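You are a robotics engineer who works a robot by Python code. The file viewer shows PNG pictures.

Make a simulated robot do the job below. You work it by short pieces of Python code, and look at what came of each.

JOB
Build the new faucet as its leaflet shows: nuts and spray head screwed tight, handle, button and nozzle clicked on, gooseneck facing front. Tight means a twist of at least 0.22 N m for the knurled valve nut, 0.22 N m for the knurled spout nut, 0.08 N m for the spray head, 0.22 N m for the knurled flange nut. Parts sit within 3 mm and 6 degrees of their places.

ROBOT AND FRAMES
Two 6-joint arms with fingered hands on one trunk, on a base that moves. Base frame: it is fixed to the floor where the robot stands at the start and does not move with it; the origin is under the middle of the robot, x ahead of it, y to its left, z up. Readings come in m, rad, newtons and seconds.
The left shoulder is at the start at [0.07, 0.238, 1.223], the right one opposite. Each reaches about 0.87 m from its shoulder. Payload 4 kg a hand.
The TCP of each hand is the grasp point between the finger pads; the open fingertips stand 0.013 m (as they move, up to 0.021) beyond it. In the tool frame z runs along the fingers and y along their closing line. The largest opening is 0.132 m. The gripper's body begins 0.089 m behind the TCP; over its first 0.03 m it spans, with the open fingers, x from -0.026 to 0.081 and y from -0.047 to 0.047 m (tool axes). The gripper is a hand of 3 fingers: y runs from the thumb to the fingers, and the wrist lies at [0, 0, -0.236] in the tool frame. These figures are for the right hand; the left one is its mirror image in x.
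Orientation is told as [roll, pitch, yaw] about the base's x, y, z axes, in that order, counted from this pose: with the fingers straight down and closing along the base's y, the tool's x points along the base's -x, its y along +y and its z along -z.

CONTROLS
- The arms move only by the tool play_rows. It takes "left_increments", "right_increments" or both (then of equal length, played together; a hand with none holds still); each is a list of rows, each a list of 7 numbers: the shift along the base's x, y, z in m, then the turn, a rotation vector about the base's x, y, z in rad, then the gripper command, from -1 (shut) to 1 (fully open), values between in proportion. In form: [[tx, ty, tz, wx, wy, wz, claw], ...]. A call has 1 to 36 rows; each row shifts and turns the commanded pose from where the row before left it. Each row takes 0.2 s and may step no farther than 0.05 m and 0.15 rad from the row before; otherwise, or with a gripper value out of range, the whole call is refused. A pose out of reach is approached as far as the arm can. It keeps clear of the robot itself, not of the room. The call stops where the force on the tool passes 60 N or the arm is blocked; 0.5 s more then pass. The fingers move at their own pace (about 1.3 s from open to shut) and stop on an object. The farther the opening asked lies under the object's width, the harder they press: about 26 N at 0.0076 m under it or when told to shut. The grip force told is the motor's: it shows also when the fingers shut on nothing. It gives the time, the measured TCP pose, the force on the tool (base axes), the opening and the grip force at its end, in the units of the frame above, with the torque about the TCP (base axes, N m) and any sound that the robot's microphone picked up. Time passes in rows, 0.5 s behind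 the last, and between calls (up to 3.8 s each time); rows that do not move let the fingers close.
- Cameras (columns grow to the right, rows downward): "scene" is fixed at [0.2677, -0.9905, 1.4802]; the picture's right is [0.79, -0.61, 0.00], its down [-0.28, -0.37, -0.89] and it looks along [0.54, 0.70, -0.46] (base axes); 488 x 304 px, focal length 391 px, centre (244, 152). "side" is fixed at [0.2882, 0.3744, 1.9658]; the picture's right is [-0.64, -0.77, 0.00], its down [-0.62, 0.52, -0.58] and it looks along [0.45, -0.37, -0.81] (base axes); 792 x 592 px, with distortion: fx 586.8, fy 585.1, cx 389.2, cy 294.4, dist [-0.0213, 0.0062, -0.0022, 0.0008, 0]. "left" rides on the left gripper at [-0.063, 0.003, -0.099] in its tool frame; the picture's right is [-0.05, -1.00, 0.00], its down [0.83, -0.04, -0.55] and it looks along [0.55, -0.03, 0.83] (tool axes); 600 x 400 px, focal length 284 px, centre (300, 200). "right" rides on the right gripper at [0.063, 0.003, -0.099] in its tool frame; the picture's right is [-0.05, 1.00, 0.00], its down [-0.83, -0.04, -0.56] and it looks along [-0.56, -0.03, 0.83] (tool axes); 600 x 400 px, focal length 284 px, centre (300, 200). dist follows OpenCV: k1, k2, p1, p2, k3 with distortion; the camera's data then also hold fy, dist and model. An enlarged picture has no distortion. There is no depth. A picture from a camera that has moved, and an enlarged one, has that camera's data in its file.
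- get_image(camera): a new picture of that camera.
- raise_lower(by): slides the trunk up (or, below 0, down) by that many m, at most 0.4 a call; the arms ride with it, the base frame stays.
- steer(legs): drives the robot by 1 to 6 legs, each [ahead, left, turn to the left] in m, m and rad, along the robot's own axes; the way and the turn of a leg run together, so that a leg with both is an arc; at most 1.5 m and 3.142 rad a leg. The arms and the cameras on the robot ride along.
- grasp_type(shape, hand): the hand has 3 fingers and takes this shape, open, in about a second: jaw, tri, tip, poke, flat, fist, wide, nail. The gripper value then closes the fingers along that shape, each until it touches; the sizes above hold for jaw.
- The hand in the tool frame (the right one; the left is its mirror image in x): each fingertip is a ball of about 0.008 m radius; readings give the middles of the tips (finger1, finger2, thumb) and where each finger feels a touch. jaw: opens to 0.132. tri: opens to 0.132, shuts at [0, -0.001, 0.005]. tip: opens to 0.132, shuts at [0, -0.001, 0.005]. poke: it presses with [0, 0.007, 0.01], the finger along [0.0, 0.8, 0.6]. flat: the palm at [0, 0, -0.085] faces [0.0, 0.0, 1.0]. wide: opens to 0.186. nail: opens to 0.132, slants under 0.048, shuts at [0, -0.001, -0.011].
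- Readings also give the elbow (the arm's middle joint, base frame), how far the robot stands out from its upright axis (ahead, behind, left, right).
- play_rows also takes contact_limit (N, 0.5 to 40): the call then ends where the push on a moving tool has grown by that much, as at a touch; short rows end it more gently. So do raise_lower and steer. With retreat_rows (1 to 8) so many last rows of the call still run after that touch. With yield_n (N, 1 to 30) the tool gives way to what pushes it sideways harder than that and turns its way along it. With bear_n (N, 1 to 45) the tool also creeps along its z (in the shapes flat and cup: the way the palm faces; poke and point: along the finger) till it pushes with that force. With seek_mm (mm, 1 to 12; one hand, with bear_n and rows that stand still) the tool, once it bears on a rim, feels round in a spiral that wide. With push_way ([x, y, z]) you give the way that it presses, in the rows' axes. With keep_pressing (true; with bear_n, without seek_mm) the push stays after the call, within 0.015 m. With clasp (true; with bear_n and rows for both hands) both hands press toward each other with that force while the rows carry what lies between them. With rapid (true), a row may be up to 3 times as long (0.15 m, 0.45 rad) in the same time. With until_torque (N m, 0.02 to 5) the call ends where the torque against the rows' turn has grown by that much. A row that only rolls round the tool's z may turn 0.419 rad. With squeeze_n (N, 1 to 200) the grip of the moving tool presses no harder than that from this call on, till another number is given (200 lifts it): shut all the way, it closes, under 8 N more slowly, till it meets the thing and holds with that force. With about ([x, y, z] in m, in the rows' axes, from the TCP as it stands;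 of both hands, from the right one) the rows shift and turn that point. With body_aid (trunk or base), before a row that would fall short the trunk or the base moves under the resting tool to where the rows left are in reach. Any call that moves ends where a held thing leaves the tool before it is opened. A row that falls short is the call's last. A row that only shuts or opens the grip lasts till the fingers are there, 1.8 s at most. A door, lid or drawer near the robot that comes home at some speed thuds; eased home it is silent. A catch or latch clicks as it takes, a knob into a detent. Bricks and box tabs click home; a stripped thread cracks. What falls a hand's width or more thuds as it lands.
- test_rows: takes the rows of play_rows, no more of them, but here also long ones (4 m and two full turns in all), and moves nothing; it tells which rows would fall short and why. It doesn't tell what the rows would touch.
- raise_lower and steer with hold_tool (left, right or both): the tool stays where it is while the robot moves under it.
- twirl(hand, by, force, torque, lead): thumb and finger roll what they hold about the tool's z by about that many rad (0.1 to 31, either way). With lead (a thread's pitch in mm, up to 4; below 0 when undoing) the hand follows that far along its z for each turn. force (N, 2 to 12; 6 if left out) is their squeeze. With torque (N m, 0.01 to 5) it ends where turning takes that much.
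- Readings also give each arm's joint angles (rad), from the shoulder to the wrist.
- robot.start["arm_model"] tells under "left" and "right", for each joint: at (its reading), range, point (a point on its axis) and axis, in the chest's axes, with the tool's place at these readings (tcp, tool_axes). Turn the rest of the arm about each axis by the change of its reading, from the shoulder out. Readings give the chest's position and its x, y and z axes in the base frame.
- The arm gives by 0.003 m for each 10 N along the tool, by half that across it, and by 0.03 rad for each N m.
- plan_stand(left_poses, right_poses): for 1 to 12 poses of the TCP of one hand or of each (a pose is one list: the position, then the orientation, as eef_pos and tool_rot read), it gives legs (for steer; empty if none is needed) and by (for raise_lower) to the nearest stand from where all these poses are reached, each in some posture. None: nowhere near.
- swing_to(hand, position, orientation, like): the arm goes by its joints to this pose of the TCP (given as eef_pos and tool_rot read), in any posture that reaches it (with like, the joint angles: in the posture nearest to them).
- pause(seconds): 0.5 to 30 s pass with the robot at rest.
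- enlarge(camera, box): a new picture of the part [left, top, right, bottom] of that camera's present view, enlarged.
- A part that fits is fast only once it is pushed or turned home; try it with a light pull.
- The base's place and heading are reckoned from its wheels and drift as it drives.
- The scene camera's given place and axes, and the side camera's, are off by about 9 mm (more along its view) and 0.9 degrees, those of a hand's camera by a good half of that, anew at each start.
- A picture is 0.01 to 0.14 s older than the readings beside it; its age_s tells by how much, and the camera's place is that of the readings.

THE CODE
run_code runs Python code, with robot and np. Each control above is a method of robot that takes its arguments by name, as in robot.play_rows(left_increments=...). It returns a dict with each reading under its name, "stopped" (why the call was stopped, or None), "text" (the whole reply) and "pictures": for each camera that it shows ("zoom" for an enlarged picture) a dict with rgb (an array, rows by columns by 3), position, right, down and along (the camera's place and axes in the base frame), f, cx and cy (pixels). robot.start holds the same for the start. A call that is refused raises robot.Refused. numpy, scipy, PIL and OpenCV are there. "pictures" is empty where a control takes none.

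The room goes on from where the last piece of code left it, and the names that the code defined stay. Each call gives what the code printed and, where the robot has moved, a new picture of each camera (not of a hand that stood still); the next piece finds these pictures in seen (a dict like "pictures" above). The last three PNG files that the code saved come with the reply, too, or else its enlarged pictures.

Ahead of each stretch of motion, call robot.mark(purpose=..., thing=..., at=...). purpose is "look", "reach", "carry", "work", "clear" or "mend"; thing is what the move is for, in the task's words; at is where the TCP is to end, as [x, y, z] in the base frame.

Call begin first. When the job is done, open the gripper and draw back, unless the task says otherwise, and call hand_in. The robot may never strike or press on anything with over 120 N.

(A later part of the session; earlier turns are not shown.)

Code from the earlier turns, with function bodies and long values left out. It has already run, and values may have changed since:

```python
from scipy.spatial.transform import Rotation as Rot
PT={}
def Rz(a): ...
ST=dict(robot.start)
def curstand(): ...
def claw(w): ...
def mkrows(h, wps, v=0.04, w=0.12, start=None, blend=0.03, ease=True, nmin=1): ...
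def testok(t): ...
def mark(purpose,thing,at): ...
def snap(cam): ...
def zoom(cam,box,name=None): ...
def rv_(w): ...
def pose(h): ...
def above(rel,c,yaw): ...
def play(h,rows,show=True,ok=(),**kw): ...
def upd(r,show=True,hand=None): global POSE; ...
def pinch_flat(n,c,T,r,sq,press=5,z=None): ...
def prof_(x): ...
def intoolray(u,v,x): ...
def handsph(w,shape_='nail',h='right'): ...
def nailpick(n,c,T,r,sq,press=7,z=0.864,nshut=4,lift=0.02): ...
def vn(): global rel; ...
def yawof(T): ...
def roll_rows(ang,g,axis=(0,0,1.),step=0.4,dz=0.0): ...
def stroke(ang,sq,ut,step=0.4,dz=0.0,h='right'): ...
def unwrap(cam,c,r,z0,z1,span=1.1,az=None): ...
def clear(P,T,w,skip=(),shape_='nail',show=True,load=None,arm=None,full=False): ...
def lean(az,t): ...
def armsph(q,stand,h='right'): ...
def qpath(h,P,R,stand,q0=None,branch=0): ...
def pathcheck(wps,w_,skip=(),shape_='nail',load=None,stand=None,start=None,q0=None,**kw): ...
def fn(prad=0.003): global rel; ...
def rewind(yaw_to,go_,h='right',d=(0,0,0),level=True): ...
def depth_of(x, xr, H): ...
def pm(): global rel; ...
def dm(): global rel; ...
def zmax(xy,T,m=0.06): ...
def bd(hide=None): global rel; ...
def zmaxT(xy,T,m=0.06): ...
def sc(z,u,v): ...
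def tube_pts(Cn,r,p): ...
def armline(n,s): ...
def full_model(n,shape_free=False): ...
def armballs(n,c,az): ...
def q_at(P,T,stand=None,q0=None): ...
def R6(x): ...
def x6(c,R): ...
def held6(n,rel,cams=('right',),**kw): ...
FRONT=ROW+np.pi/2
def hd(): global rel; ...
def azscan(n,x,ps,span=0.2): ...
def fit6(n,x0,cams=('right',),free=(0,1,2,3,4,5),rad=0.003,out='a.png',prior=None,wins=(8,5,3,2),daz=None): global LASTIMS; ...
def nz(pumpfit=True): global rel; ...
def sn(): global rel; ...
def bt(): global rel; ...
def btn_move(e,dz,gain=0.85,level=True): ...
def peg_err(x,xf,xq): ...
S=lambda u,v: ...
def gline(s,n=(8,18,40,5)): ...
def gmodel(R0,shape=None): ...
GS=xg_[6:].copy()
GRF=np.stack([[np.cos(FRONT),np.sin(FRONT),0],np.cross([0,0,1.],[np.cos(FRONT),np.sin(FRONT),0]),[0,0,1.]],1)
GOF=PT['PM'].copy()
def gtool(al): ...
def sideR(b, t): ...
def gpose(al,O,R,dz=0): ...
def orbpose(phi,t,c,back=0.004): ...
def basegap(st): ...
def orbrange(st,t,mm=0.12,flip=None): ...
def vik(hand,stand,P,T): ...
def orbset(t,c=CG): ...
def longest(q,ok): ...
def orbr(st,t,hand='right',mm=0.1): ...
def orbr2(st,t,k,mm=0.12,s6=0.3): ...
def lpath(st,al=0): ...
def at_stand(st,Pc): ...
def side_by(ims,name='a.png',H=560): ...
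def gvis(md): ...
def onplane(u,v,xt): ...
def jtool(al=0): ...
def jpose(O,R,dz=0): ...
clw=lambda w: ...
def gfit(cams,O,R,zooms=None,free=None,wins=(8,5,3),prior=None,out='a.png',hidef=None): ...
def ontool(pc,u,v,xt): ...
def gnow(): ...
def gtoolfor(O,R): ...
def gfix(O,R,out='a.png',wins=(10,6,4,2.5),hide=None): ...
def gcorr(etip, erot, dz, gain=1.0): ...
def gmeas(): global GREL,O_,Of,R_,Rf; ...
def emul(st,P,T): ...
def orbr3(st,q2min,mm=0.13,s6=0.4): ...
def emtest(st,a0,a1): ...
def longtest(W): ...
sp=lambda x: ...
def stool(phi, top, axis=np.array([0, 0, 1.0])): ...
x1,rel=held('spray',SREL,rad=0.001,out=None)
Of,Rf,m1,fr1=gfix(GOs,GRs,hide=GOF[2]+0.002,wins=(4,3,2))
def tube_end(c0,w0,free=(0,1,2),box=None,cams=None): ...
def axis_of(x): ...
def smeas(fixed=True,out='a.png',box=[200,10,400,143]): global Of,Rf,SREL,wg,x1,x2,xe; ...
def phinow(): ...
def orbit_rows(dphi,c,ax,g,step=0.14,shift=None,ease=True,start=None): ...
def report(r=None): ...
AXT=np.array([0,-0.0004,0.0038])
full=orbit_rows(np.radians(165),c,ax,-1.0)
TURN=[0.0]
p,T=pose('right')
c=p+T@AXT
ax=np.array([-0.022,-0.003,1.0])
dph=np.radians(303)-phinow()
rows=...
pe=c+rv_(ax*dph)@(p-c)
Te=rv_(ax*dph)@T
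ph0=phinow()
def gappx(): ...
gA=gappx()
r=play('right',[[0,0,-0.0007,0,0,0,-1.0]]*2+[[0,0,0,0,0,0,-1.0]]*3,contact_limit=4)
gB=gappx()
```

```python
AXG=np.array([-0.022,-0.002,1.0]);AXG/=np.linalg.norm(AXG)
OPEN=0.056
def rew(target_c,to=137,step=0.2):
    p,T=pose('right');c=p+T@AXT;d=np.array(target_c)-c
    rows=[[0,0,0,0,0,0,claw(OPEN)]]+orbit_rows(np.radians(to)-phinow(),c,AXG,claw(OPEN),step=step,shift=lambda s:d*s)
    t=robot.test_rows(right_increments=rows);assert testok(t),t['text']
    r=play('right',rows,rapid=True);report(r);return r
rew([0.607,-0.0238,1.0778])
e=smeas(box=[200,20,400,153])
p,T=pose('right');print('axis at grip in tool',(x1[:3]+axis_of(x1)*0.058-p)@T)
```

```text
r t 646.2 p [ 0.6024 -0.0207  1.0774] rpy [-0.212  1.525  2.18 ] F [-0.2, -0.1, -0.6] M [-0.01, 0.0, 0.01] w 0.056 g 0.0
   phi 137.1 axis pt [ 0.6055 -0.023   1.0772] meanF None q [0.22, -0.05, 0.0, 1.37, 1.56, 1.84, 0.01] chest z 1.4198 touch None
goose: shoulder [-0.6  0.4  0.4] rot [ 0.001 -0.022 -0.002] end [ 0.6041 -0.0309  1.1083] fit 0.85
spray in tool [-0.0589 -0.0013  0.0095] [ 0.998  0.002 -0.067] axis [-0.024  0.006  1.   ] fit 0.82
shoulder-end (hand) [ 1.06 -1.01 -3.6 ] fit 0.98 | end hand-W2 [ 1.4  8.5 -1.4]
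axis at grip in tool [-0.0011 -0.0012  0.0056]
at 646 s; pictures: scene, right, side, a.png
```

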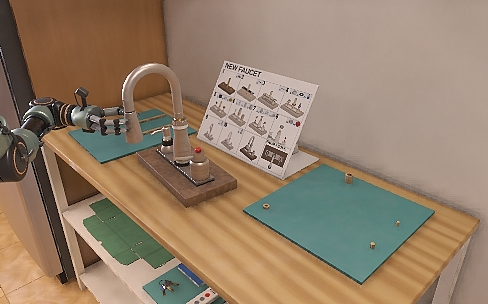

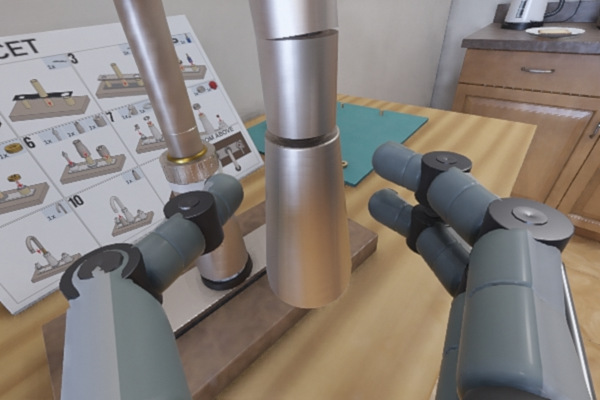

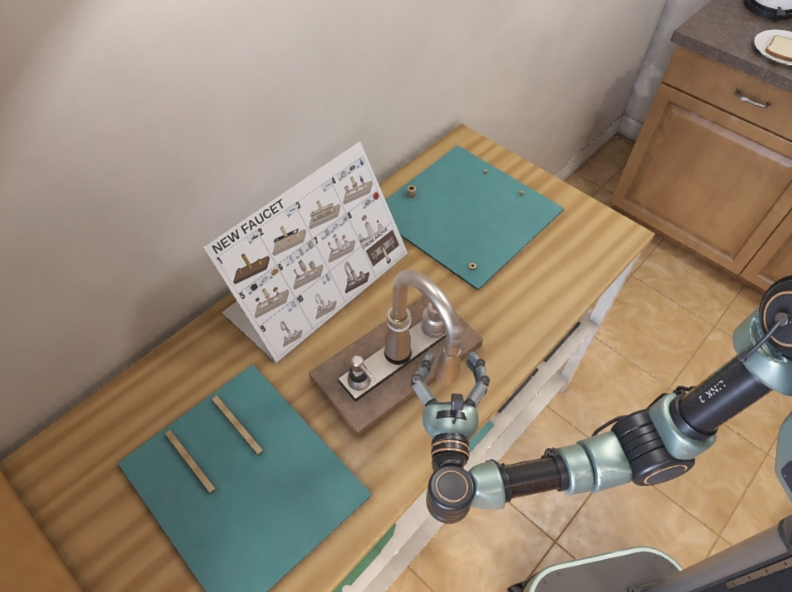

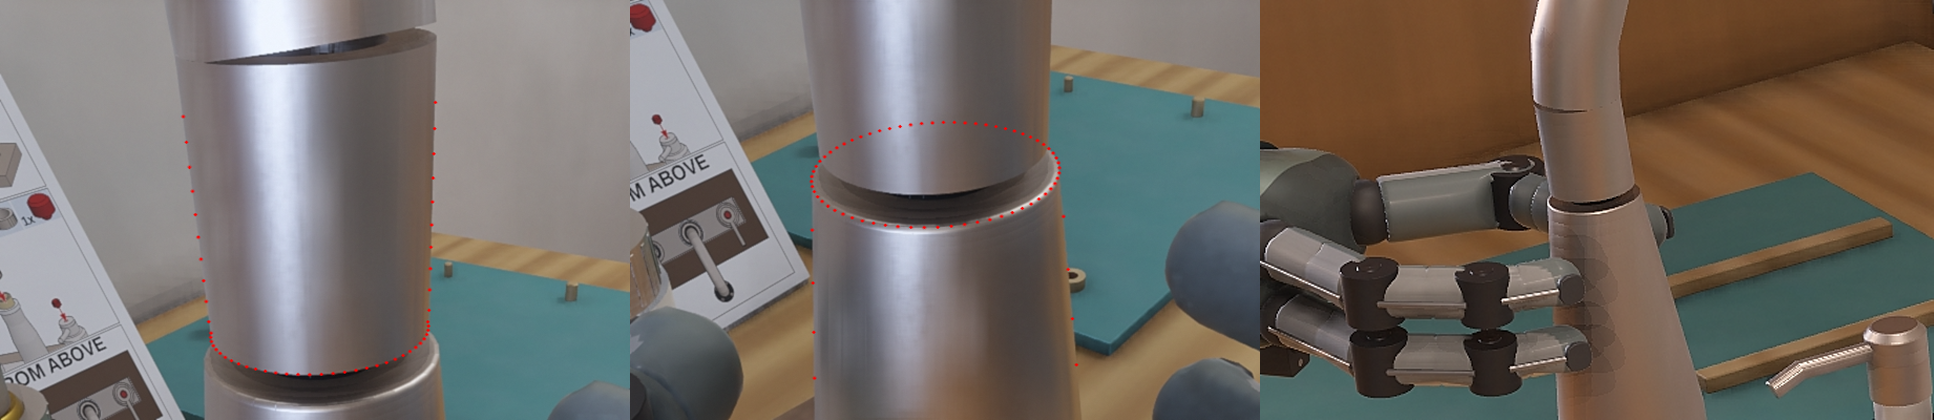

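```python
def axis_tool():
    p,T=pose('right');a=(x1[:3]-p)@T;d=axis_of(x1)@T;return a-d*a[0]/d[0]
def stroke_(to=303,step=0.145,ut=0.12,dz=0.0007,sq=22):
    p,T=pose('right');a=axis_tool();d=T@((a-[0,-0.0002,0.0036])*0.8)
    if np.linalg.norm(d)<0.0005: d*=0
    c=p+d+T@AXT
    rows=[[*map(float,d),0,0,0,claw(0.044)],[0,0,0,0,0,0,-1.0],[0,0,0,0,0,0,-1.0]]+orbit_rows(np.radians(to)-phinow(),c,AXG,-1.0,step=step,shift=lambda s:np.array([0,0,dz])*s,start=(p+d,T))
    t=robot.test_rows(right_increments=rows);assert testok(t),t['text']
    ph0=phinow();r=play('right',rows,until_torque=ut,squeeze_n=sq,ok=('torque',));TURN[0]+=phinow()-ph0;report(r);print('   turned %.0f deg'%np.degrees(TURN[0]));return r
r=stroke_()
e=smeas(box=[200,20,400,153],out=None)
if not r['stopped'] and e[2]>-0.0034:
    rew([0.6078,-0.0238,1.0778]);e=smeas(box=[200,20,400,153]);print(axis_tool())
```

```text
r t 652.6 p [ 0.611  -0.0266  1.0783] rpy [ 0.285  1.5   -0.713] F [0.8, -1.8, 3.4] M [0.03, -0.01, -0.06] w 0.0307 g 21.9
   phi 302.8 axis pt [ 0.6086 -0.0236  1.0781] meanF None q [-0.15, 0.98, 0.0, 1.02, -0.51, 1.53, 2.7] chest z 1.4201 touch [[0.0106, 0.0157, 0.0043], [-0.0124, 0.0179, 0.0063], [-0.0013, -0.0184, 0.005]]
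   turned 332 deg
goose: shoulder [-0.7  0.5  0.4] rot [ 0.002 -0.022 -0.013] end [ 0.604  -0.0294  1.1084] fit 0.84
spray in tool [-0.0593 -0.0012  0.0091] [ 0.998  0.003 -0.061] axis [-0.018 -0.003  1.   ] fit 0.78
shoulder-end (hand) [-0.86  1.3  -2.88] fit 0.96 | end hand-W2 [ 3.6  5.5 -1.6]
r t 657.9 p [ 0.6012 -0.022   1.0771] rpy [-0.309  1.522  2.085] F [0.8, 0.0, 0.2] M [-0.04, -0.03, 0.0] w 0.0563 g 0.0
   phi 137.2 axis pt [ 0.6043 -0.0243  1.0769] meanF None q [0.22, -0.05, 0.0, 1.37, 1.57, 1.84, 0.01] chest z 1.4205 touch None
goose: shoulder [-0.6  0.4  0.4] rot [ 0.    -0.022 -0.013] end [ 0.6041 -0.0294  1.1083] fit 0.86
spray in tool [-0.0577 -0.0035  0.0079] [ 0.998  0.003 -0.067] axis [-0.027  0.     1.   ] fit 0.76
shoulder-end (hand) [ 0.63 -1.4  -2.55] fit 1.00 | end hand-W2 [ 0.9  8.4 -1.4]
[ 0.     -0.0033  0.004 ]
at 658 s; pictures: scene, right, side, a.png
```

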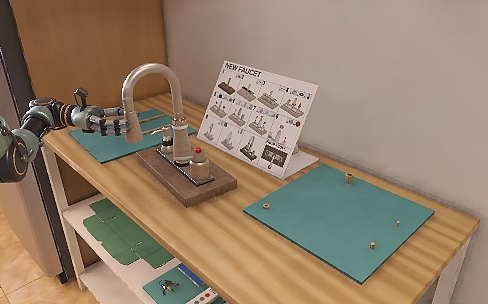

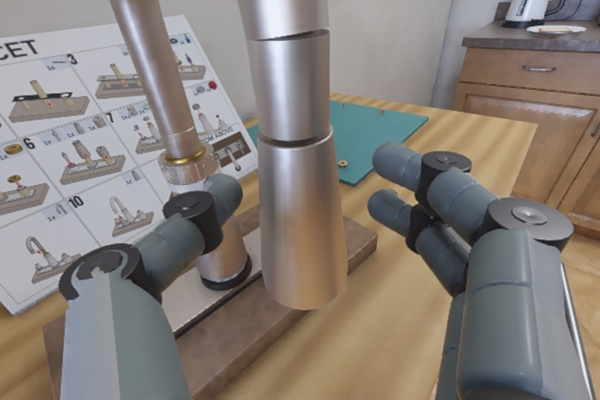

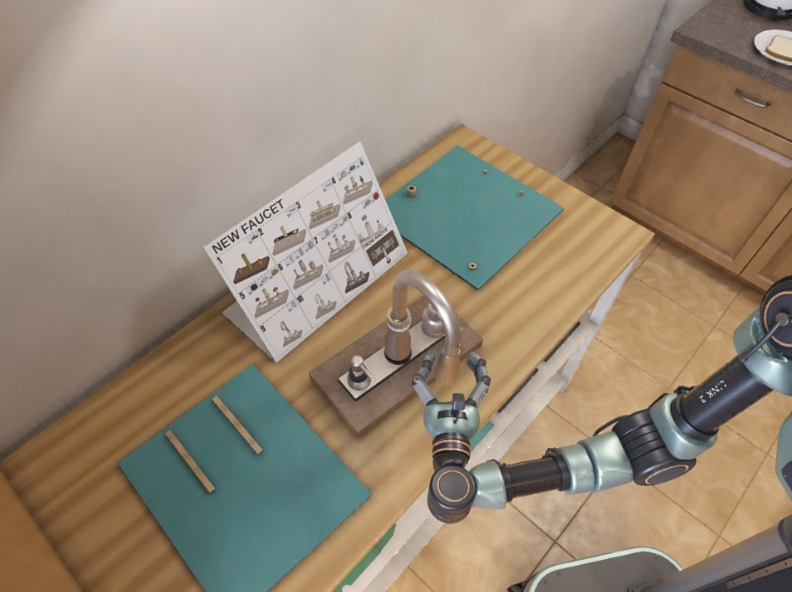

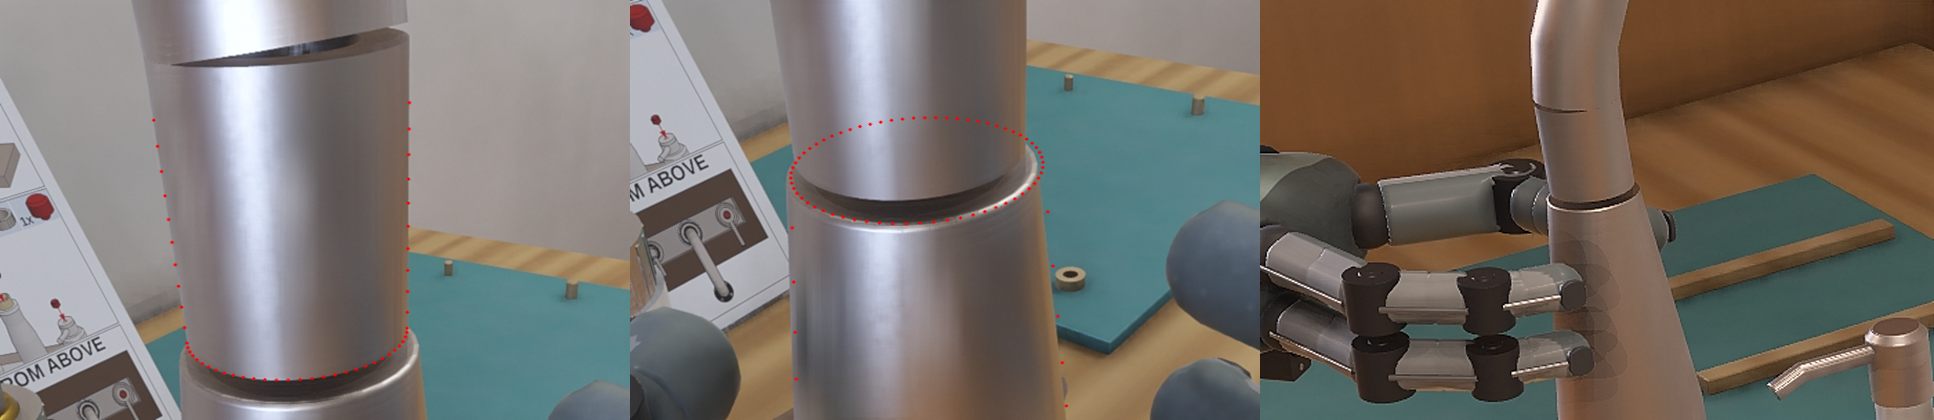

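```python
def stroke_(to=303,step=0.145,ut=0.12,sh=(0,0,0.0015),sq=22):
    p,T=pose('right');a=axis_tool();d=T@((a-[0,-0.0002,0.0036])*0.8)
    if np.linalg.norm(d)<0.0005: d*=0
    c=p+d+T@AXT
    rows=[[*map(float,d),0,0,0,claw(0.044)],[0,0,0,0,0,0,-1.0],[0,0,0,0,0,0,-1.0]]+orbit_rows(np.radians(to)-phinow(),c,AXG,-1.0,step=step,shift=lambda s:np.array(sh)*s,start=(p+d,T))
    t=robot.test_rows(right_increments=rows);assert testok(t),t['text']
    ph0=phinow();r=play('right',rows,until_torque=ut,squeeze_n=sq,ok=('torque',));TURN[0]+=phinow()-ph0;report(r);print('   turned %.0f deg'%np.degrees(TURN[0]));return r
def gaz(): return Rot.from_matrix(Rf@GRF.T).as_rotvec()[2]
def rewtarget(z): return [0.6092,-0.0242-0.14*(gaz()+0.002),z]
for k in range(2):
    r=stroke_(sh=(0,-0.0015+0.14*gaz(),0.0015))
    e=smeas(box=[200,20,400,153],out=None)
    if r['stopped']: break
    rew(rewtarget(1.0785+0.0008*k));e=smeas(box=[200,20,400,153]);print(axis_tool())
    if abs(gaz())>0.04 or e[2]>-0.0011: break
```

```text
r t 664.0 p [ 0.6105 -0.0292  1.0797] rpy [ 0.306  1.494 -0.692] F [-3.2, 0.6, 2.0] M [0.04, -0.06, 0.03] w 0.0309 g 21.5
   phi 302.8 axis pt [ 0.6081 -0.0262  1.0794] meanF None q [-0.16, 0.98, 0.0, 1.03, -0.5, 1.52, 2.69] chest z 1.421 touch [[0.0106, 0.0146, 0.0056], [-0.0123, 0.018, 0.005], [-0.001, -0.0174, 0.0028]]
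   turned 498 deg
goose: shoulder [-0.6  0.4  0.3] rot [ 0.005 -0.022  0.019] end [ 0.6041 -0.034   1.1083] fit 0.83
spray in tool [-0.0588 -0.0013  0.006 ] [ 0.999 -0.015 -0.034] axis [-0.053  0.012  0.999] fit 0.69
shoulder-end (hand) [-2.77  2.46 -1.77] fit 0.94 | end hand-W2 [ 3.7  4.9 -0.9]
r t 668.9 p [ 0.6063 -0.0248  1.0782] rpy [-0.204  1.522  2.188] F [-0.9, -0.2, 0.5] M [-0.02, 0.02, 0.04] w 0.056 g 0.0
   phi 137.1 axis pt [ 0.6093 -0.0271  1.078 ] meanF None q [0.21, -0.04, 0.0, 1.38, 1.58, 1.84, 0.0] chest z 1.422 touch None
goose: shoulder [-0.5  0.3  0.4] rot [ 0.004 -0.023  0.019] end [ 0.6041 -0.0341  1.1083] fit 0.85
spray in tool [-0.0576  0.0002  0.0056] [ 0.999 -0.017 -0.041] axis [0.01  0.001 1.   ] fit 0.73
shoulder-end (hand) [ 3.19 -1.06 -1.5 ] fit 0.90 | end hand-W2 [ 2.1  8.7 -1.1]
[ 0.     -0.0008  0.0032]
r t 674.7 p [ 0.6111 -0.0297  1.0806] rpy [ 0.2    1.492 -0.796] F [-3.7, -0.9, 2.8] M [0.07, 0.01, -0.03] w 0.0307 g 22.4
   phi 302.9 axis pt [ 0.6087 -0.0267  1.0803] meanF None q [-0.17, 0.99, 0.0, 1.04, -0.49, 1.52, 2.7] chest z 1.422 touch [[0.01, 0.016, 0.0053], [-0.0124, 0.0198, 0.0044], [-0.001, -0.0182, 0.0039]]
   turned 663 deg
goose: shoulder [-0.1  0.5 -0. ] rot [ 0.003 -0.007  0.023] end [ 0.6055 -0.0345  1.1101] fit 0.85
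spray in tool [-0.0582 -0.001   0.0065] [ 0.998  0.009 -0.066] axis [-0.012  0.006  1.   ] fit 0.72
shoulder-end (hand) [-1.13  1.66 -1.87] fit 0.89 | end hand-W2 [ 4.5  5.3 -0.8]
r t 680.0 p [ 0.6069 -0.0249  1.0786] rpy [-0.291  1.528  2.103] F [0.1, -0.4, 0.0] M [0.01, -0.01, 0.01] w 0.0561 g 0.1
   phi 137.2 axis pt [ 0.61   -0.0272  1.0785] meanF None q [0.22, -0.04, 0.0, 1.38, 1.57, 1.84, 0.01] chest z 1.4202 touch None
goose: shoulder [-0.5  0.4  0.4] rot [ 0.003 -0.024  0.02 ] end [ 0.6041 -0.0342  1.1082] fit 0.85
spray in tool [-0.0577  0.0011  0.0059] [ 0.999 -0.004 -0.047] axis [-0.01  -0.003  1.   ] fit 0.58
shoulder-end (hand) [ 2.17 -1.47 -0.68] fit 0.70 | end hand-W2 [ 2.1  7.8 -1.4]
[0.     0.0009 0.0032]
at 680 s; pictures: scene, right, side, a.png
```

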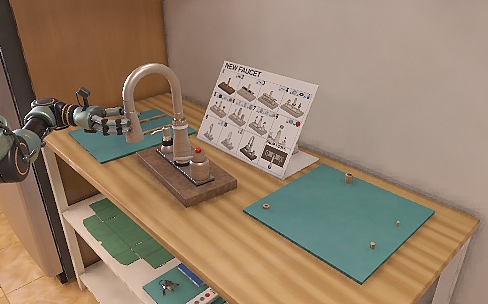

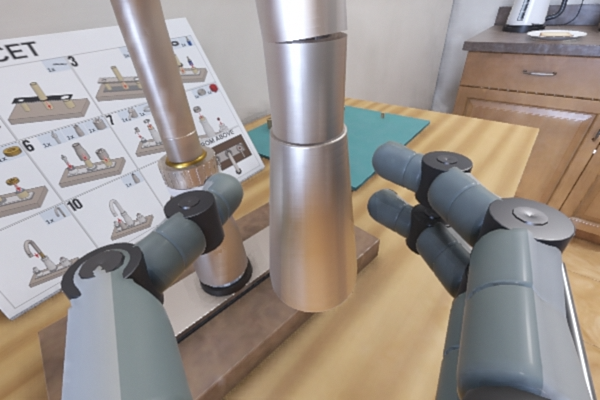

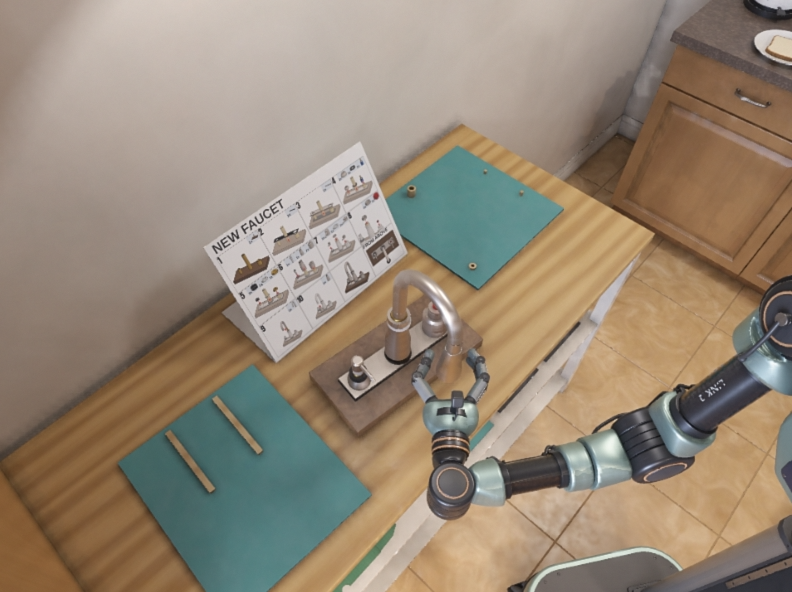

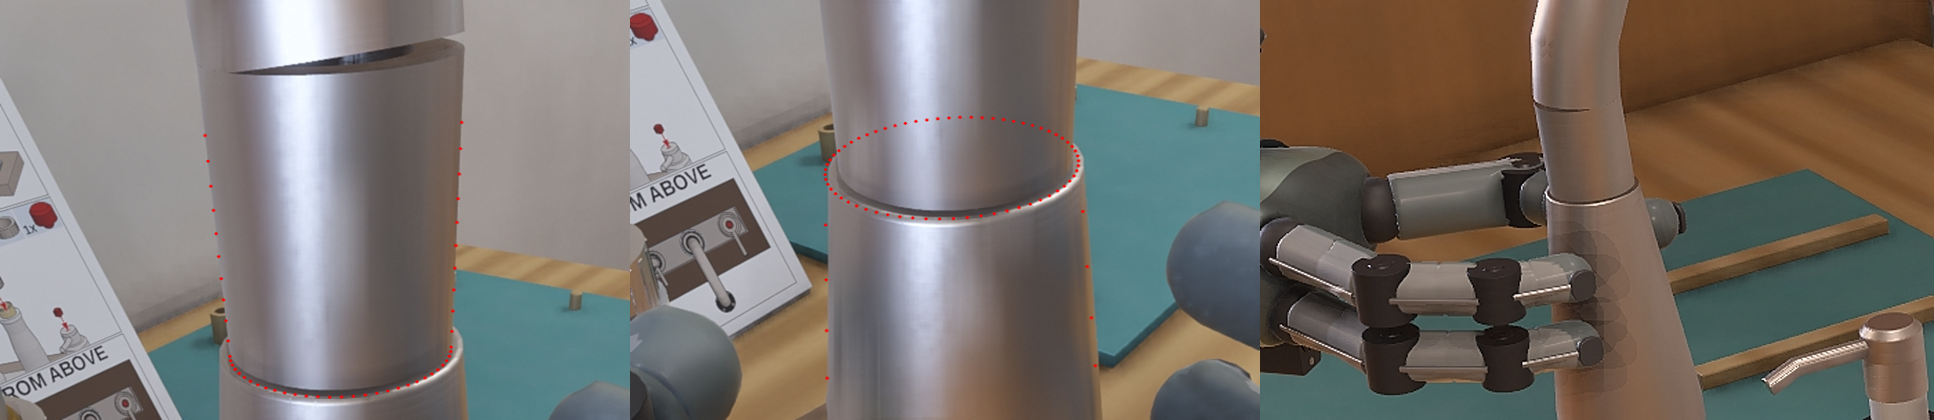

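```python
gA=gappx()
r=stroke_(to=295,step=0.087,ut=0.08,sh=(-0.0005,0.0008,0.0012))
print(r['text'][-400:])
e=smeas(box=[200,20,400,153],out=None);gB=gappx();side_by([gA['rgb'],gB['rgb']],'a.png',500)
```

```text
r t 684.4 p [ 0.606  -0.0269  1.0797] rpy [ 0.164  1.53  -2.863] F [2.3, -0.3, 0.6] M [0.08, 0.03, -0.03] w 0.0311 g 21.9
   STOP: stopped in row 15 (right hand): the torque grew by the amount asked 
   phi 186.5 axis pt [ 0.6098 -0.026   1.0795] meanF None q [-0.4, 0.09, 0.0, 1.99, 1.7, 1.0, -0.04] chest z 1.4208 touch [[0.0108, 0.0146, 0.0036], [-0.0117, 0.0178, 0.0035], [-0.0007, -0.0185, 0.0021]]
   turned 713 deg
 z of: [2.967, -2.967]
trunk travel left (down, up): [-0.867, 0.073]
robot x, y, heading: [0.0087, -0.1874, 1.082]
stands out: [0.477, 0.254, 0.419, 0.477]
chest position: [0.0113, -0.1876, 1.4208]
chest axes: [[0.4697, 0.8828, -0.0013], [-0.8828, 0.4697, -0.0002], [0.0005, 0.0012, 1.0]]
stopped in row 15 (right hand): the torque grew by the amount asked; the commanded pose is now the measured one
goose: shoulder [-0.5  0.4  0.4] rot [ 0.003 -0.023  0.016] end [ 0.6041 -0.0336  1.1082] fit 0.86
spray in tool [-0.058  -0.001   0.0039] [ 0.999  0.024 -0.027] axis [ 0.015 -0.016  1.   ] fit 0.77
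shoulder-end (hand) [ 3.93 -1.47  0.17] fit 0.60 | end hand-W2 [ 0.8  7.7 -1.6]
at 684 s; pictures: scene, right, side, a.png
```

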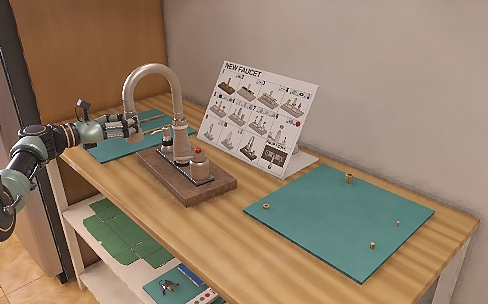

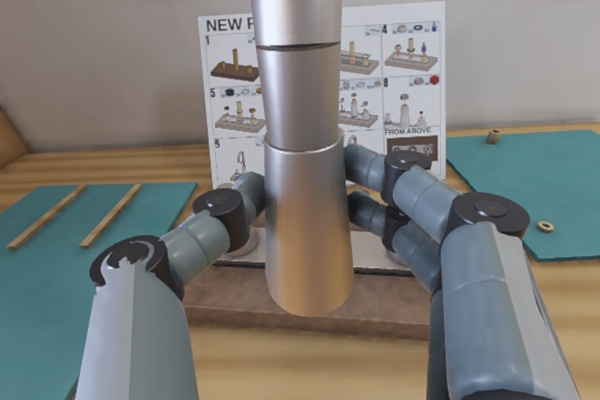

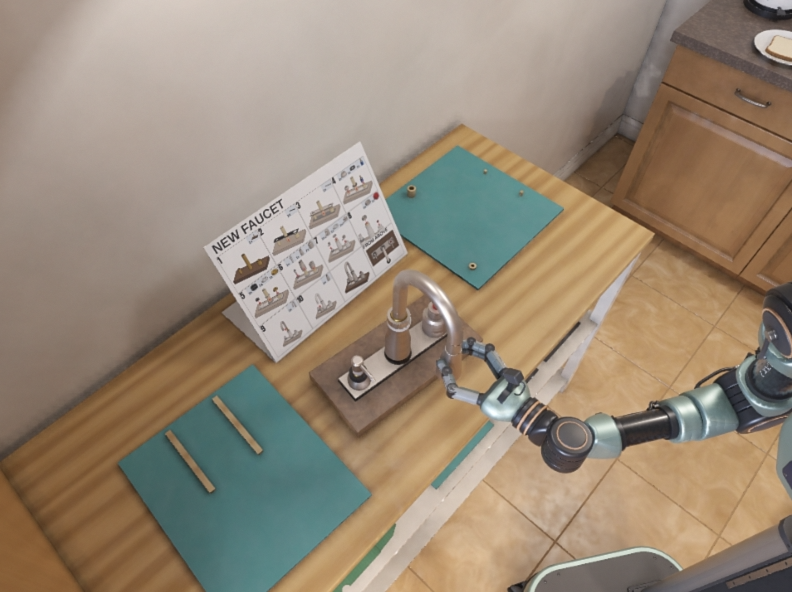

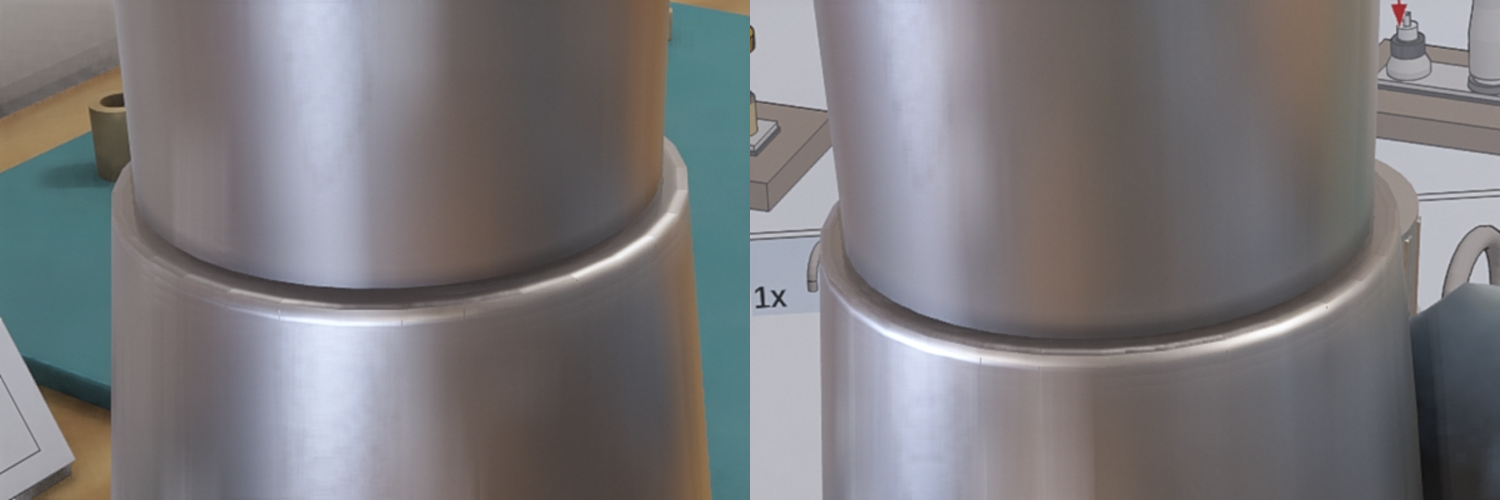

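```python
def twist(d,ut,step=0.03):
    p,T=pose('right');c=p+T@AXT
    rows=orbit_rows(d,c,AXG,-1.0,step=step,ease=False)+[[0,0,0,0,0,0,-1.0]]*2
    ph0=phinow();r=play('right',rows,until_torque=ut,ok=('torque',));TURN[0]+=phinow()-ph0
    p,T=pose('right');F=np.array(r.get('right_mean force') or ST['right_wrist_force']);M=np.array(ST['right_moment'])
    print('   turned %.1f'%np.degrees(TURN[0]),'meanF',F,'twist about the axis %.3f'%(-(M-np.cross(T@AXT,F))@AXG),r.get('heard'))
    return r
r=twist(0.12,0.13)
r2=upd(robot.pause(seconds=0.5),hand='right');print([l for l in r2['text'].split('\n') if l.startswith('right_') and('force' in l or 'moment' in l)])
```

```text
r t 686.8 p [ 0.6055 -0.0283  1.0793] rpy [ 0.224  1.528 -2.688] F [3.3, -0.8, 0.2] M [0.04, -0.02, -0.09] w 0.0315 g 21.7
   turned 719.4 meanF [ 3.36 -0.73  0.15] twist about the axis 0.084 None
r t 687.3 p [ 0.6055 -0.0283  1.0793] rpy [ 0.225  1.528 -2.687] F [3.0, 0.1, 0.0] M [0.04, -0.01, -0.16] w 0.0315 g 22.1
['right_wrist_force: [3.0, 0.1, 0.0]', 'right_mean force: [3.25, -0.51, 0.07]', 'right_moment: [0.04, -0.01, -0.16]', 'right_grasp_force: 22.1']
at 687 s; pictures: scene, right, side
```

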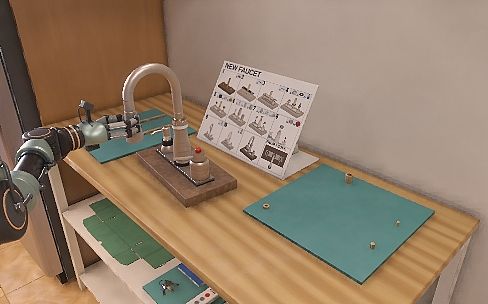

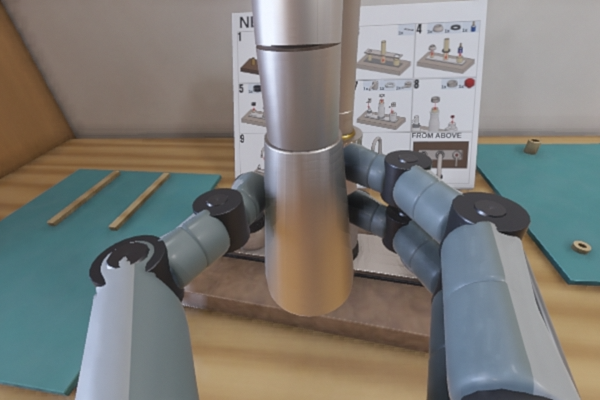

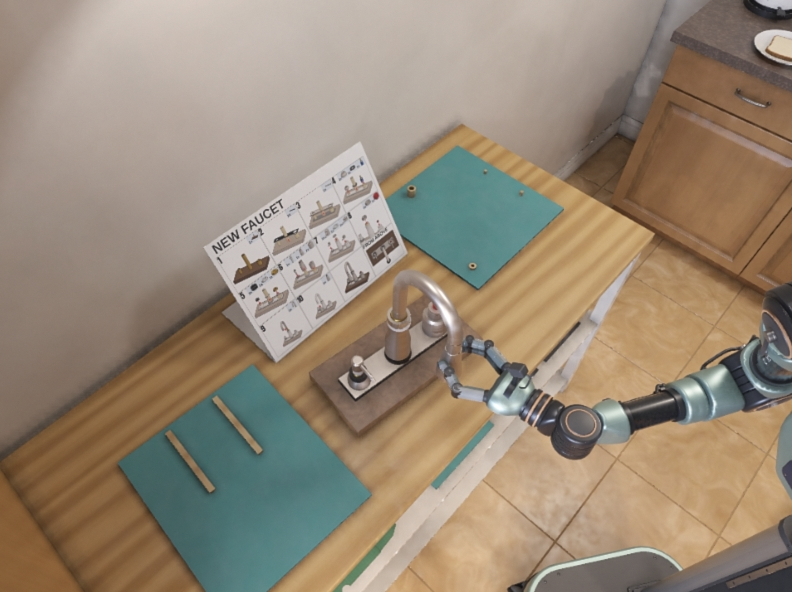

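```python
def avgM(n=6):
    Ms=[];Fs=[]
    for i in range(n):
        r=upd(robot.pause(seconds=0.5),show=False);Ms.append(ST['right_moment']);Fs.append(ST['right_mean force'])
    Ms=np.array(Ms);F=np.mean(Fs,0);T=pose('right')[1];tw=-(Ms-np.cross(T@AXT,F))@AXG
    print('twist',tw.round(3),'mean %.3f'%tw.mean(),'F',F.round(2),'phi %.2f'%np.degrees(phinow()));return tw.mean()
avgM(5)
```

```text
twist [0.105 0.115 0.124 0.095 0.096] mean 0.107 F [ 3.1  -0.44  0.01] phi 193.18
at 690 s; pictures: scene, side
```

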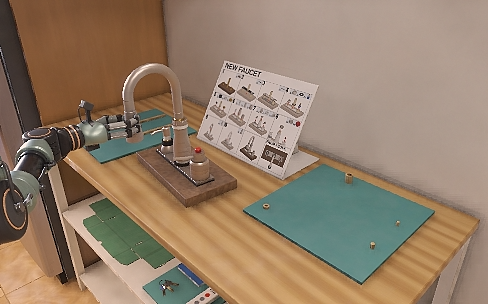

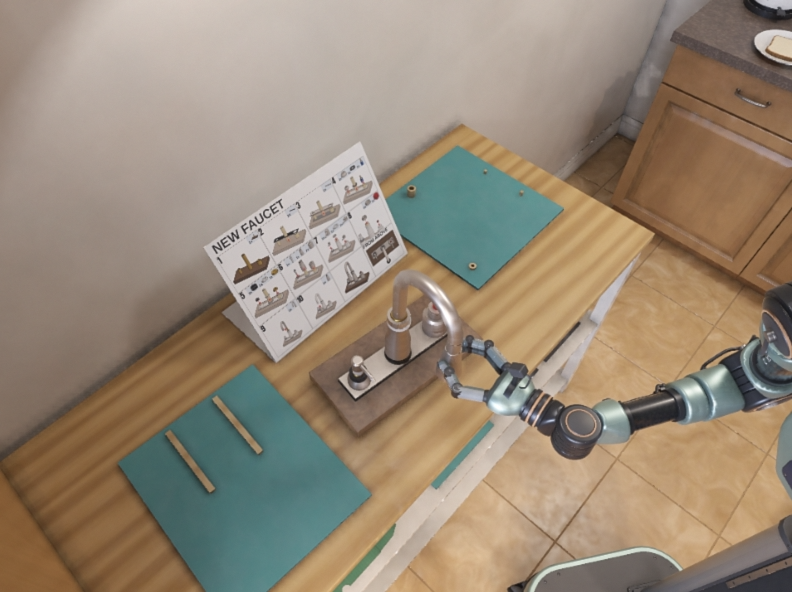

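```python
p,T=pose('right');c=p+T@AXT
rows=orbit_rows(0.06,c,AXG,-1.0,step=0.02,ease=False,shift=lambda s:np.array([0.0008,0.0003,0])*s)+[[0,0,0,0,0,0,-1.0]]*1
r=play('right',rows,until_torque=0.1,ok=('torque',));print(r.get('heard'))
avgM(5)
```

```text
r t 691.2 p [ 0.6063 -0.0282  1.0797] rpy [ 0.194  1.528 -2.653] F [1.3, -0.7, 0.4] M [0.05, -0.03, -0.11] w 0.0316 g 22.3
None
twist [0.136 0.126 0.147 0.166 0.137] mean 0.142 F [ 1.21 -0.65  2.26] phi 196.71
at 694 s; pictures: scene, right, side
```

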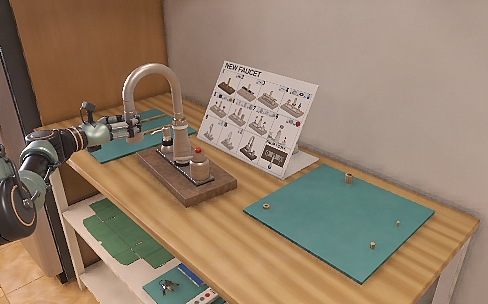

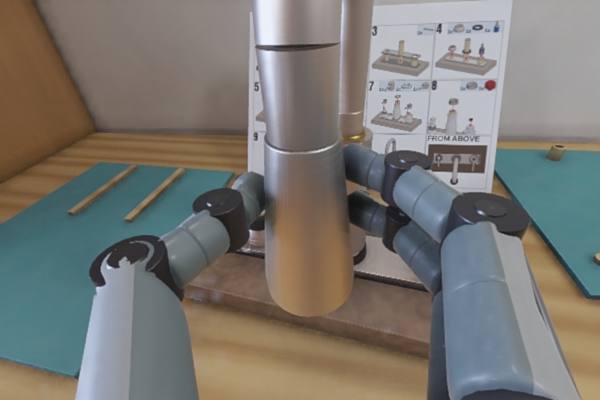

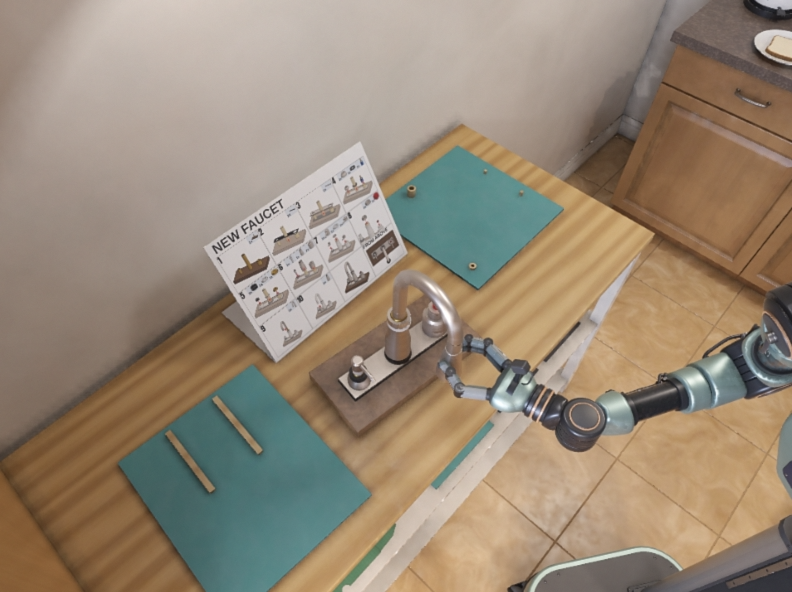

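```python
snap('scene');snap('side')
Of,Rf,m1,fr1=gfix(Of,Rf,hide=GOF[2]+0.002,wins=(8,5,3,2));print('shoulder',((Of-GOF)*1000).round(1),'rot',Rot.from_matrix(Rf@GRF.T).as_rotvec().round(4),'end',Of+Rf@[2*GS[4],0,GS[3]-GS[5]],fr1)
d=PT['PL']-PT['PR'];print('front from posts',np.arctan2(d[1],d[0])+np.pi/2,FRONT)
d=PT['B_nl']-PT['B_nr'];print('front from slab',np.arctan2(d[1],d[0])+np.pi/2)
```

```text
shoulder [-0.6  0.4  0.3] rot [ 0.0027 -0.0232  0.0204] end [ 0.604  -0.0342  1.1082] 0.8588807785888077
front from posts 3.13129150840897 3.13129150840897
front from slab 3.131564140828839
at 694 s; pictures: a.png
```

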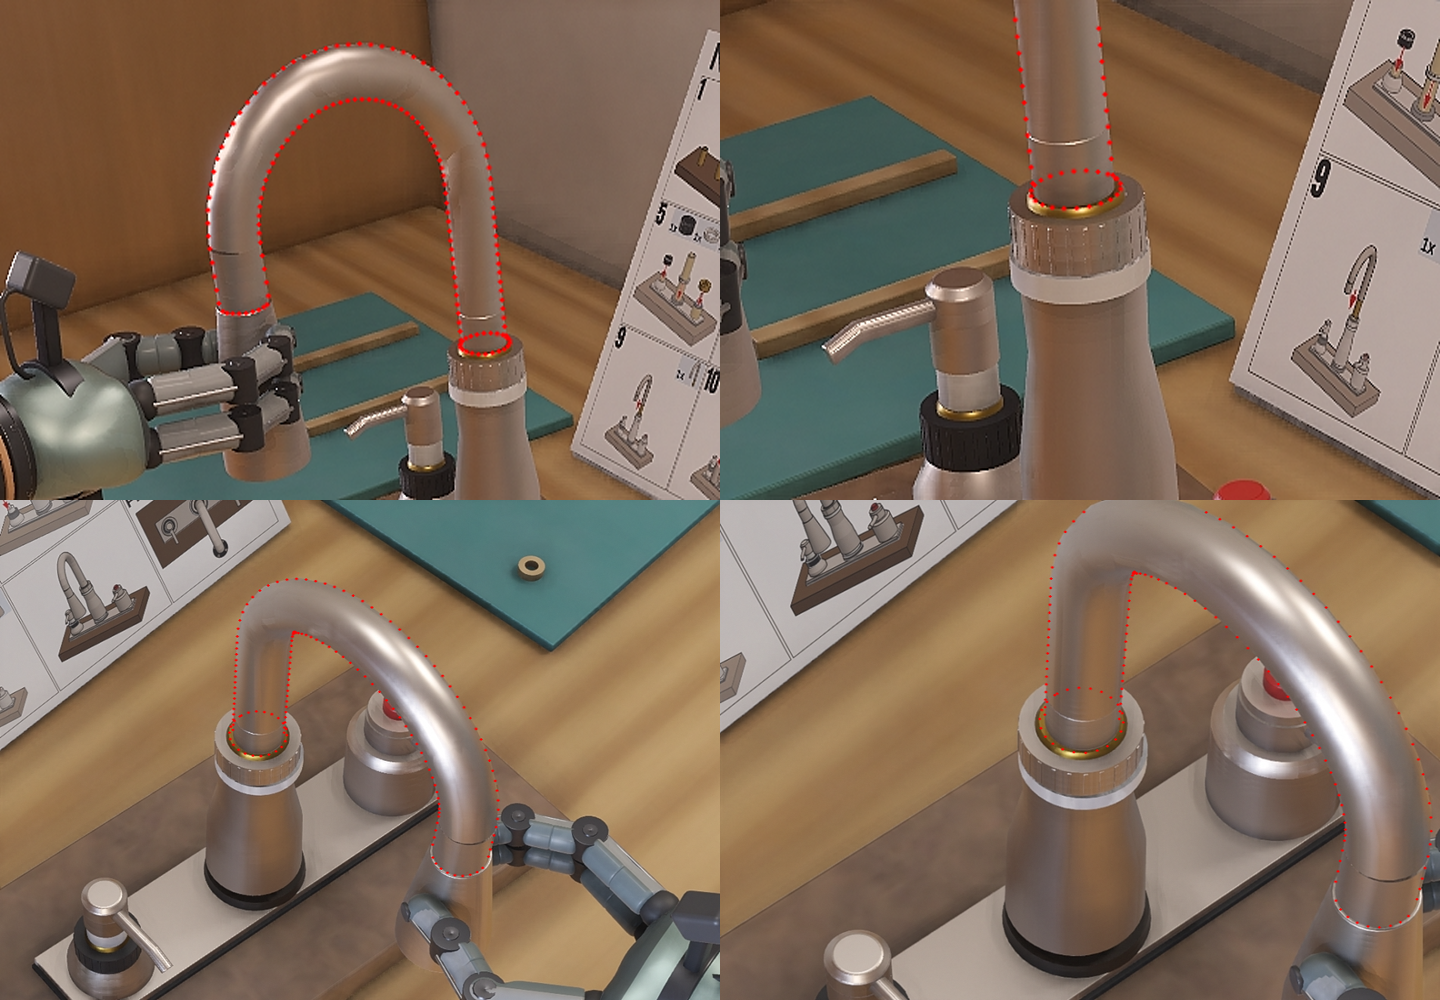

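```python
p,T=pose('right');cpost=np.array([*(PT['PM'][:2]+[0.002,0.007]),p[2]])
mark('work','gooseneck',p+[0,0.0025,0])
rows=orbit_rows(-0.018,cpost,[0,0,1],-1.0,step=0.006,ease=False)+[[0,0,0,0,0,0,-1.0]]
r=play('right',rows)
snap('scene');snap('side')
Of,Rf,m1,fr1=gfix(Of,Rf,hide=GOF[2]+0.002,wins=(8,5,3,2),out=None);print('shoulder',((Of-GOF)*1000).round(1),'rot',Rot.from_matrix(Rf@GRF.T).as_rotvec().round(4),'end',Of+Rf@[2*GS[4],0,GS[3]-GS[5]],fr1)
# way out
p,T=pose('right');print(ST['right_joint angles'])
bk=-T[:,2]*[1,1,0]
wps=[(p+bk*0.05,T,claw(0.07)),(p+bk*0.085+[-0.0,-0.05,0.0],Rz(0.15)@T,claw(0.08)),(np.array([0.50,-0.24,1.08]),Rz(0.35)@T,claw(0.08))]
rows,P,R=mkrows('right',wps,v=0.035,w=0.1,blend=0.02,start=(p,T,claw(0.065)));Q,m=qpath('right',P,R,curstand());print(m.tolist(),Q[-1].round(2))
print(robot.test_rows(right_increments=rows)['text'][:300])
```

```text
r t 694.6 p [ 0.6068 -0.028   1.0796] rpy [ 0.197  1.53  -2.67 ] F [2.4, -1.1, 2.1] M [0.02, -0.02, -0.12] w 0.0316 g 21.8
shoulder [-0.6  0.4  0.3] rot [ 0.004 -0.023  0.014] end [ 0.6041 -0.0334  1.1082] 0.8682926829268293
[-0.501, 0.209, 0.0, 2.04, 1.773, 0.901, 0.012]
[0.48, 0.45, 0.4, 0.34, 0.23, 0.09, -0.04, -0.16, -0.25, -0.28] [-1.44  0.7   0.    2.12  1.3   1.22  0.97]
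right hand would fall short: row 6, 7, 8, 9 (row 6: joint 1 at its end (1 is at the shoulder); short by 0.007 m and 0.017 rad; the last pose is in reach with the trunk moved by -0.6 m; with body_aid the robot looks for a place from which the rows are in reach)
right fingertips at the last pose, as n
at 695 s; pictures: scene, side, 1808_zoom.png, 1809_zoom.png, 1810_zoom.png
```

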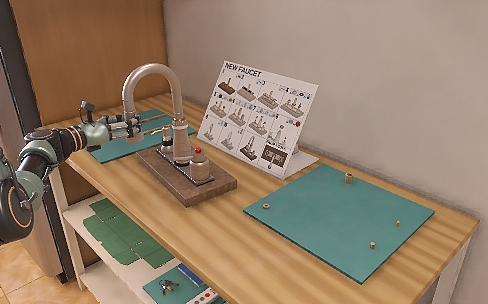

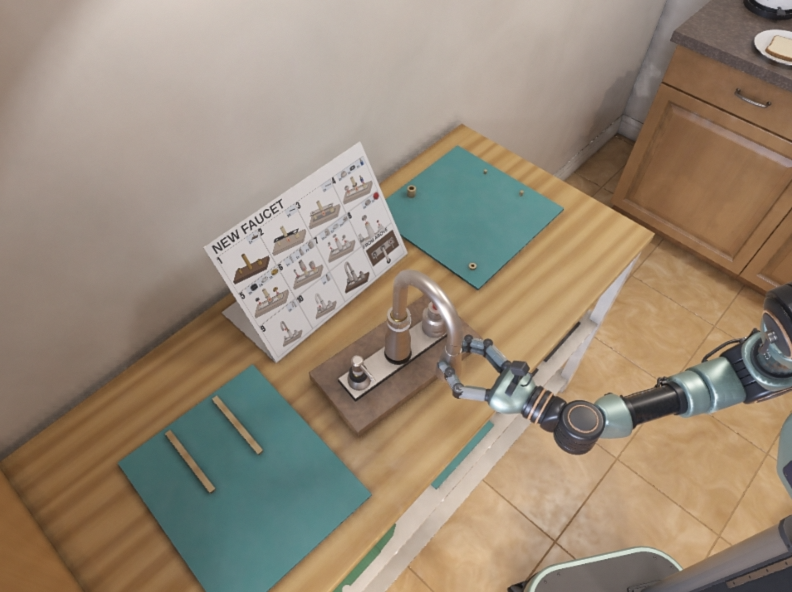

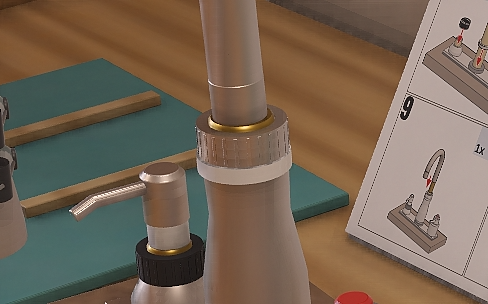

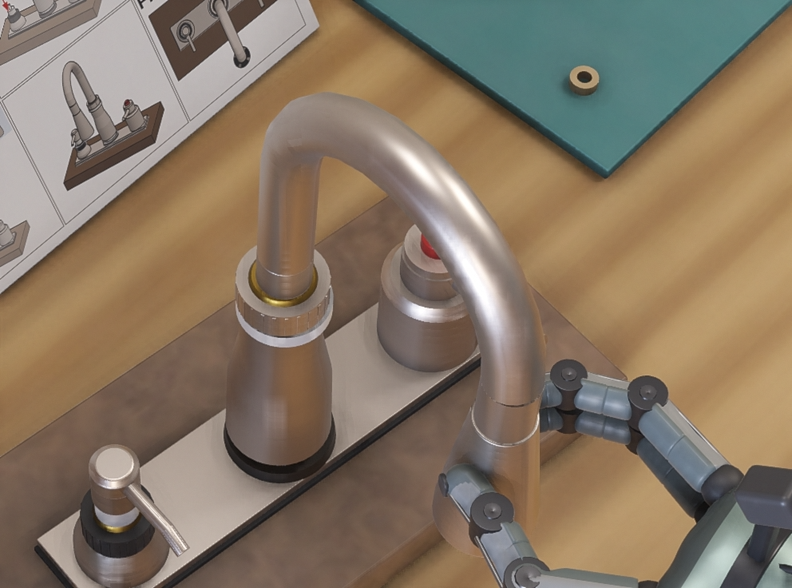

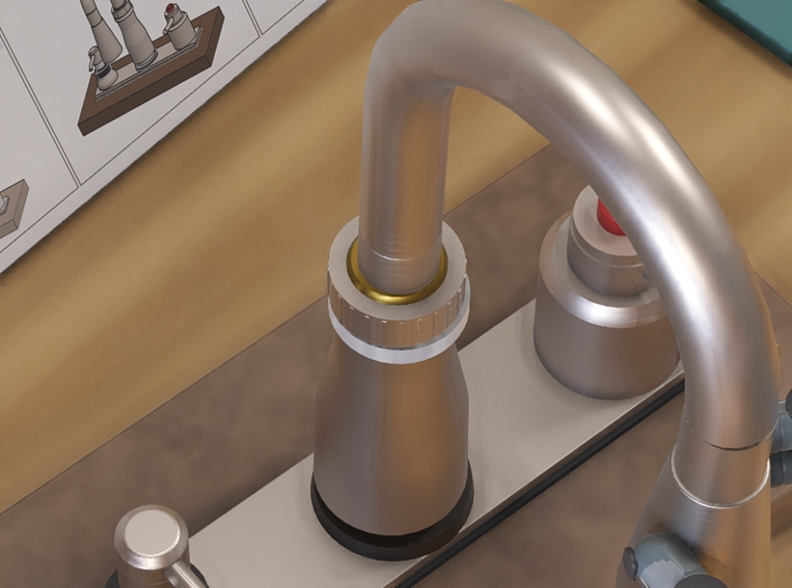

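```python
p,T=pose('right')
rowsA=[[0,0.0006,0,0,0,-0.004,-1.0]]*3+[[0,0,0,0,0,0,-1.0]]
p_=p+[0,0.0018,0];T_=Rz(-0.012)@T
wps=[(p_+bk*0.045,T_,claw(0.07)),(p_+bk*0.065+[0,-0.05,0.0],Rz(-0.15)@T_,claw(0.08)),(np.array([0.545,-0.25,1.075]),Rz(-0.6)@T_,claw(0.09))]
rows,P,R=mkrows('right',wps,v=0.03,w=0.1,blend=0.015,start=(p_,T_,claw(0.066)));Q,m=qpath('right',P,R,curstand());print(m.tolist(),Q[-1].round(2))
cs=p+T@AXT;hs=handsph(0.07,'jaw')
print([int(1000*(np.hypot(*((a+hs[:,:3]@b.T)[:,:2]-cs[:2]).T)-hs[:,3]-0.021).min()) for a,b in zip(P,R.as_matrix())])
rows=[[0,0,0,0,0,0,claw(0.066)]]+rows
t=robot.test_rows(right_increments=rowsA+rows);print(t['text'][:100]);assert testok(t) and m.min()>0.08
play('right',rowsA)
mark('clear','spray head',wps[-1][0])
r=play('right',rows);print(r.get('heard'))
snap('scene');snap('side')
Of,Rf,m1,fr1=gfix(Of,Rf,hide=GOF[2]+0.002,wins=(8,5,3,2));print('shoulder',((Of-GOF)*1000).round(1),'rot',Rot.from_matrix(Rf@GRF.T).as_rotvec().round(4),'end',Of+Rf@[2*GS[4],0,GS[3]-GS[5]],fr1)
```

```text
[0.48, 0.46, 0.42, 0.4, 0.38, 0.36, 0.36, 0.35, 0.35, 0.34, 0.34, 0.34] [-0.81  0.19  0.    2.17  1.73  1.52  0.21]
[12, 14, 27, 30, 36, 47, 63, 83, 106, 125, 137, 144]
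every row is in reach
right fingertips at the last pose, as now bent (base frame): [[0.543, -0.269, 
r t 696.2 p [ 0.6065 -0.0242  1.079 ] rpy [ 0.208  1.529 -2.67 ] F [0.3, -0.3, -0.6] M [0.02, 0.02, -0.15] w 0.0316 g 22.1
r t 700.9 p [ 0.5438 -0.2459  1.0747] rpy [0.214 1.532 3.02 ] F [-0.3, 0.2, 0.0] M [0.01, 0.0, 0.0] w 0.0898 g 0.0
None
shoulder [-0.6  0.4  0.4] rot [-0.     -0.0229 -0.0155] end [ 0.6041 -0.0289  1.1083] 0.8620689655172413
at 701 s; pictures: scene, right, side, a.png
```

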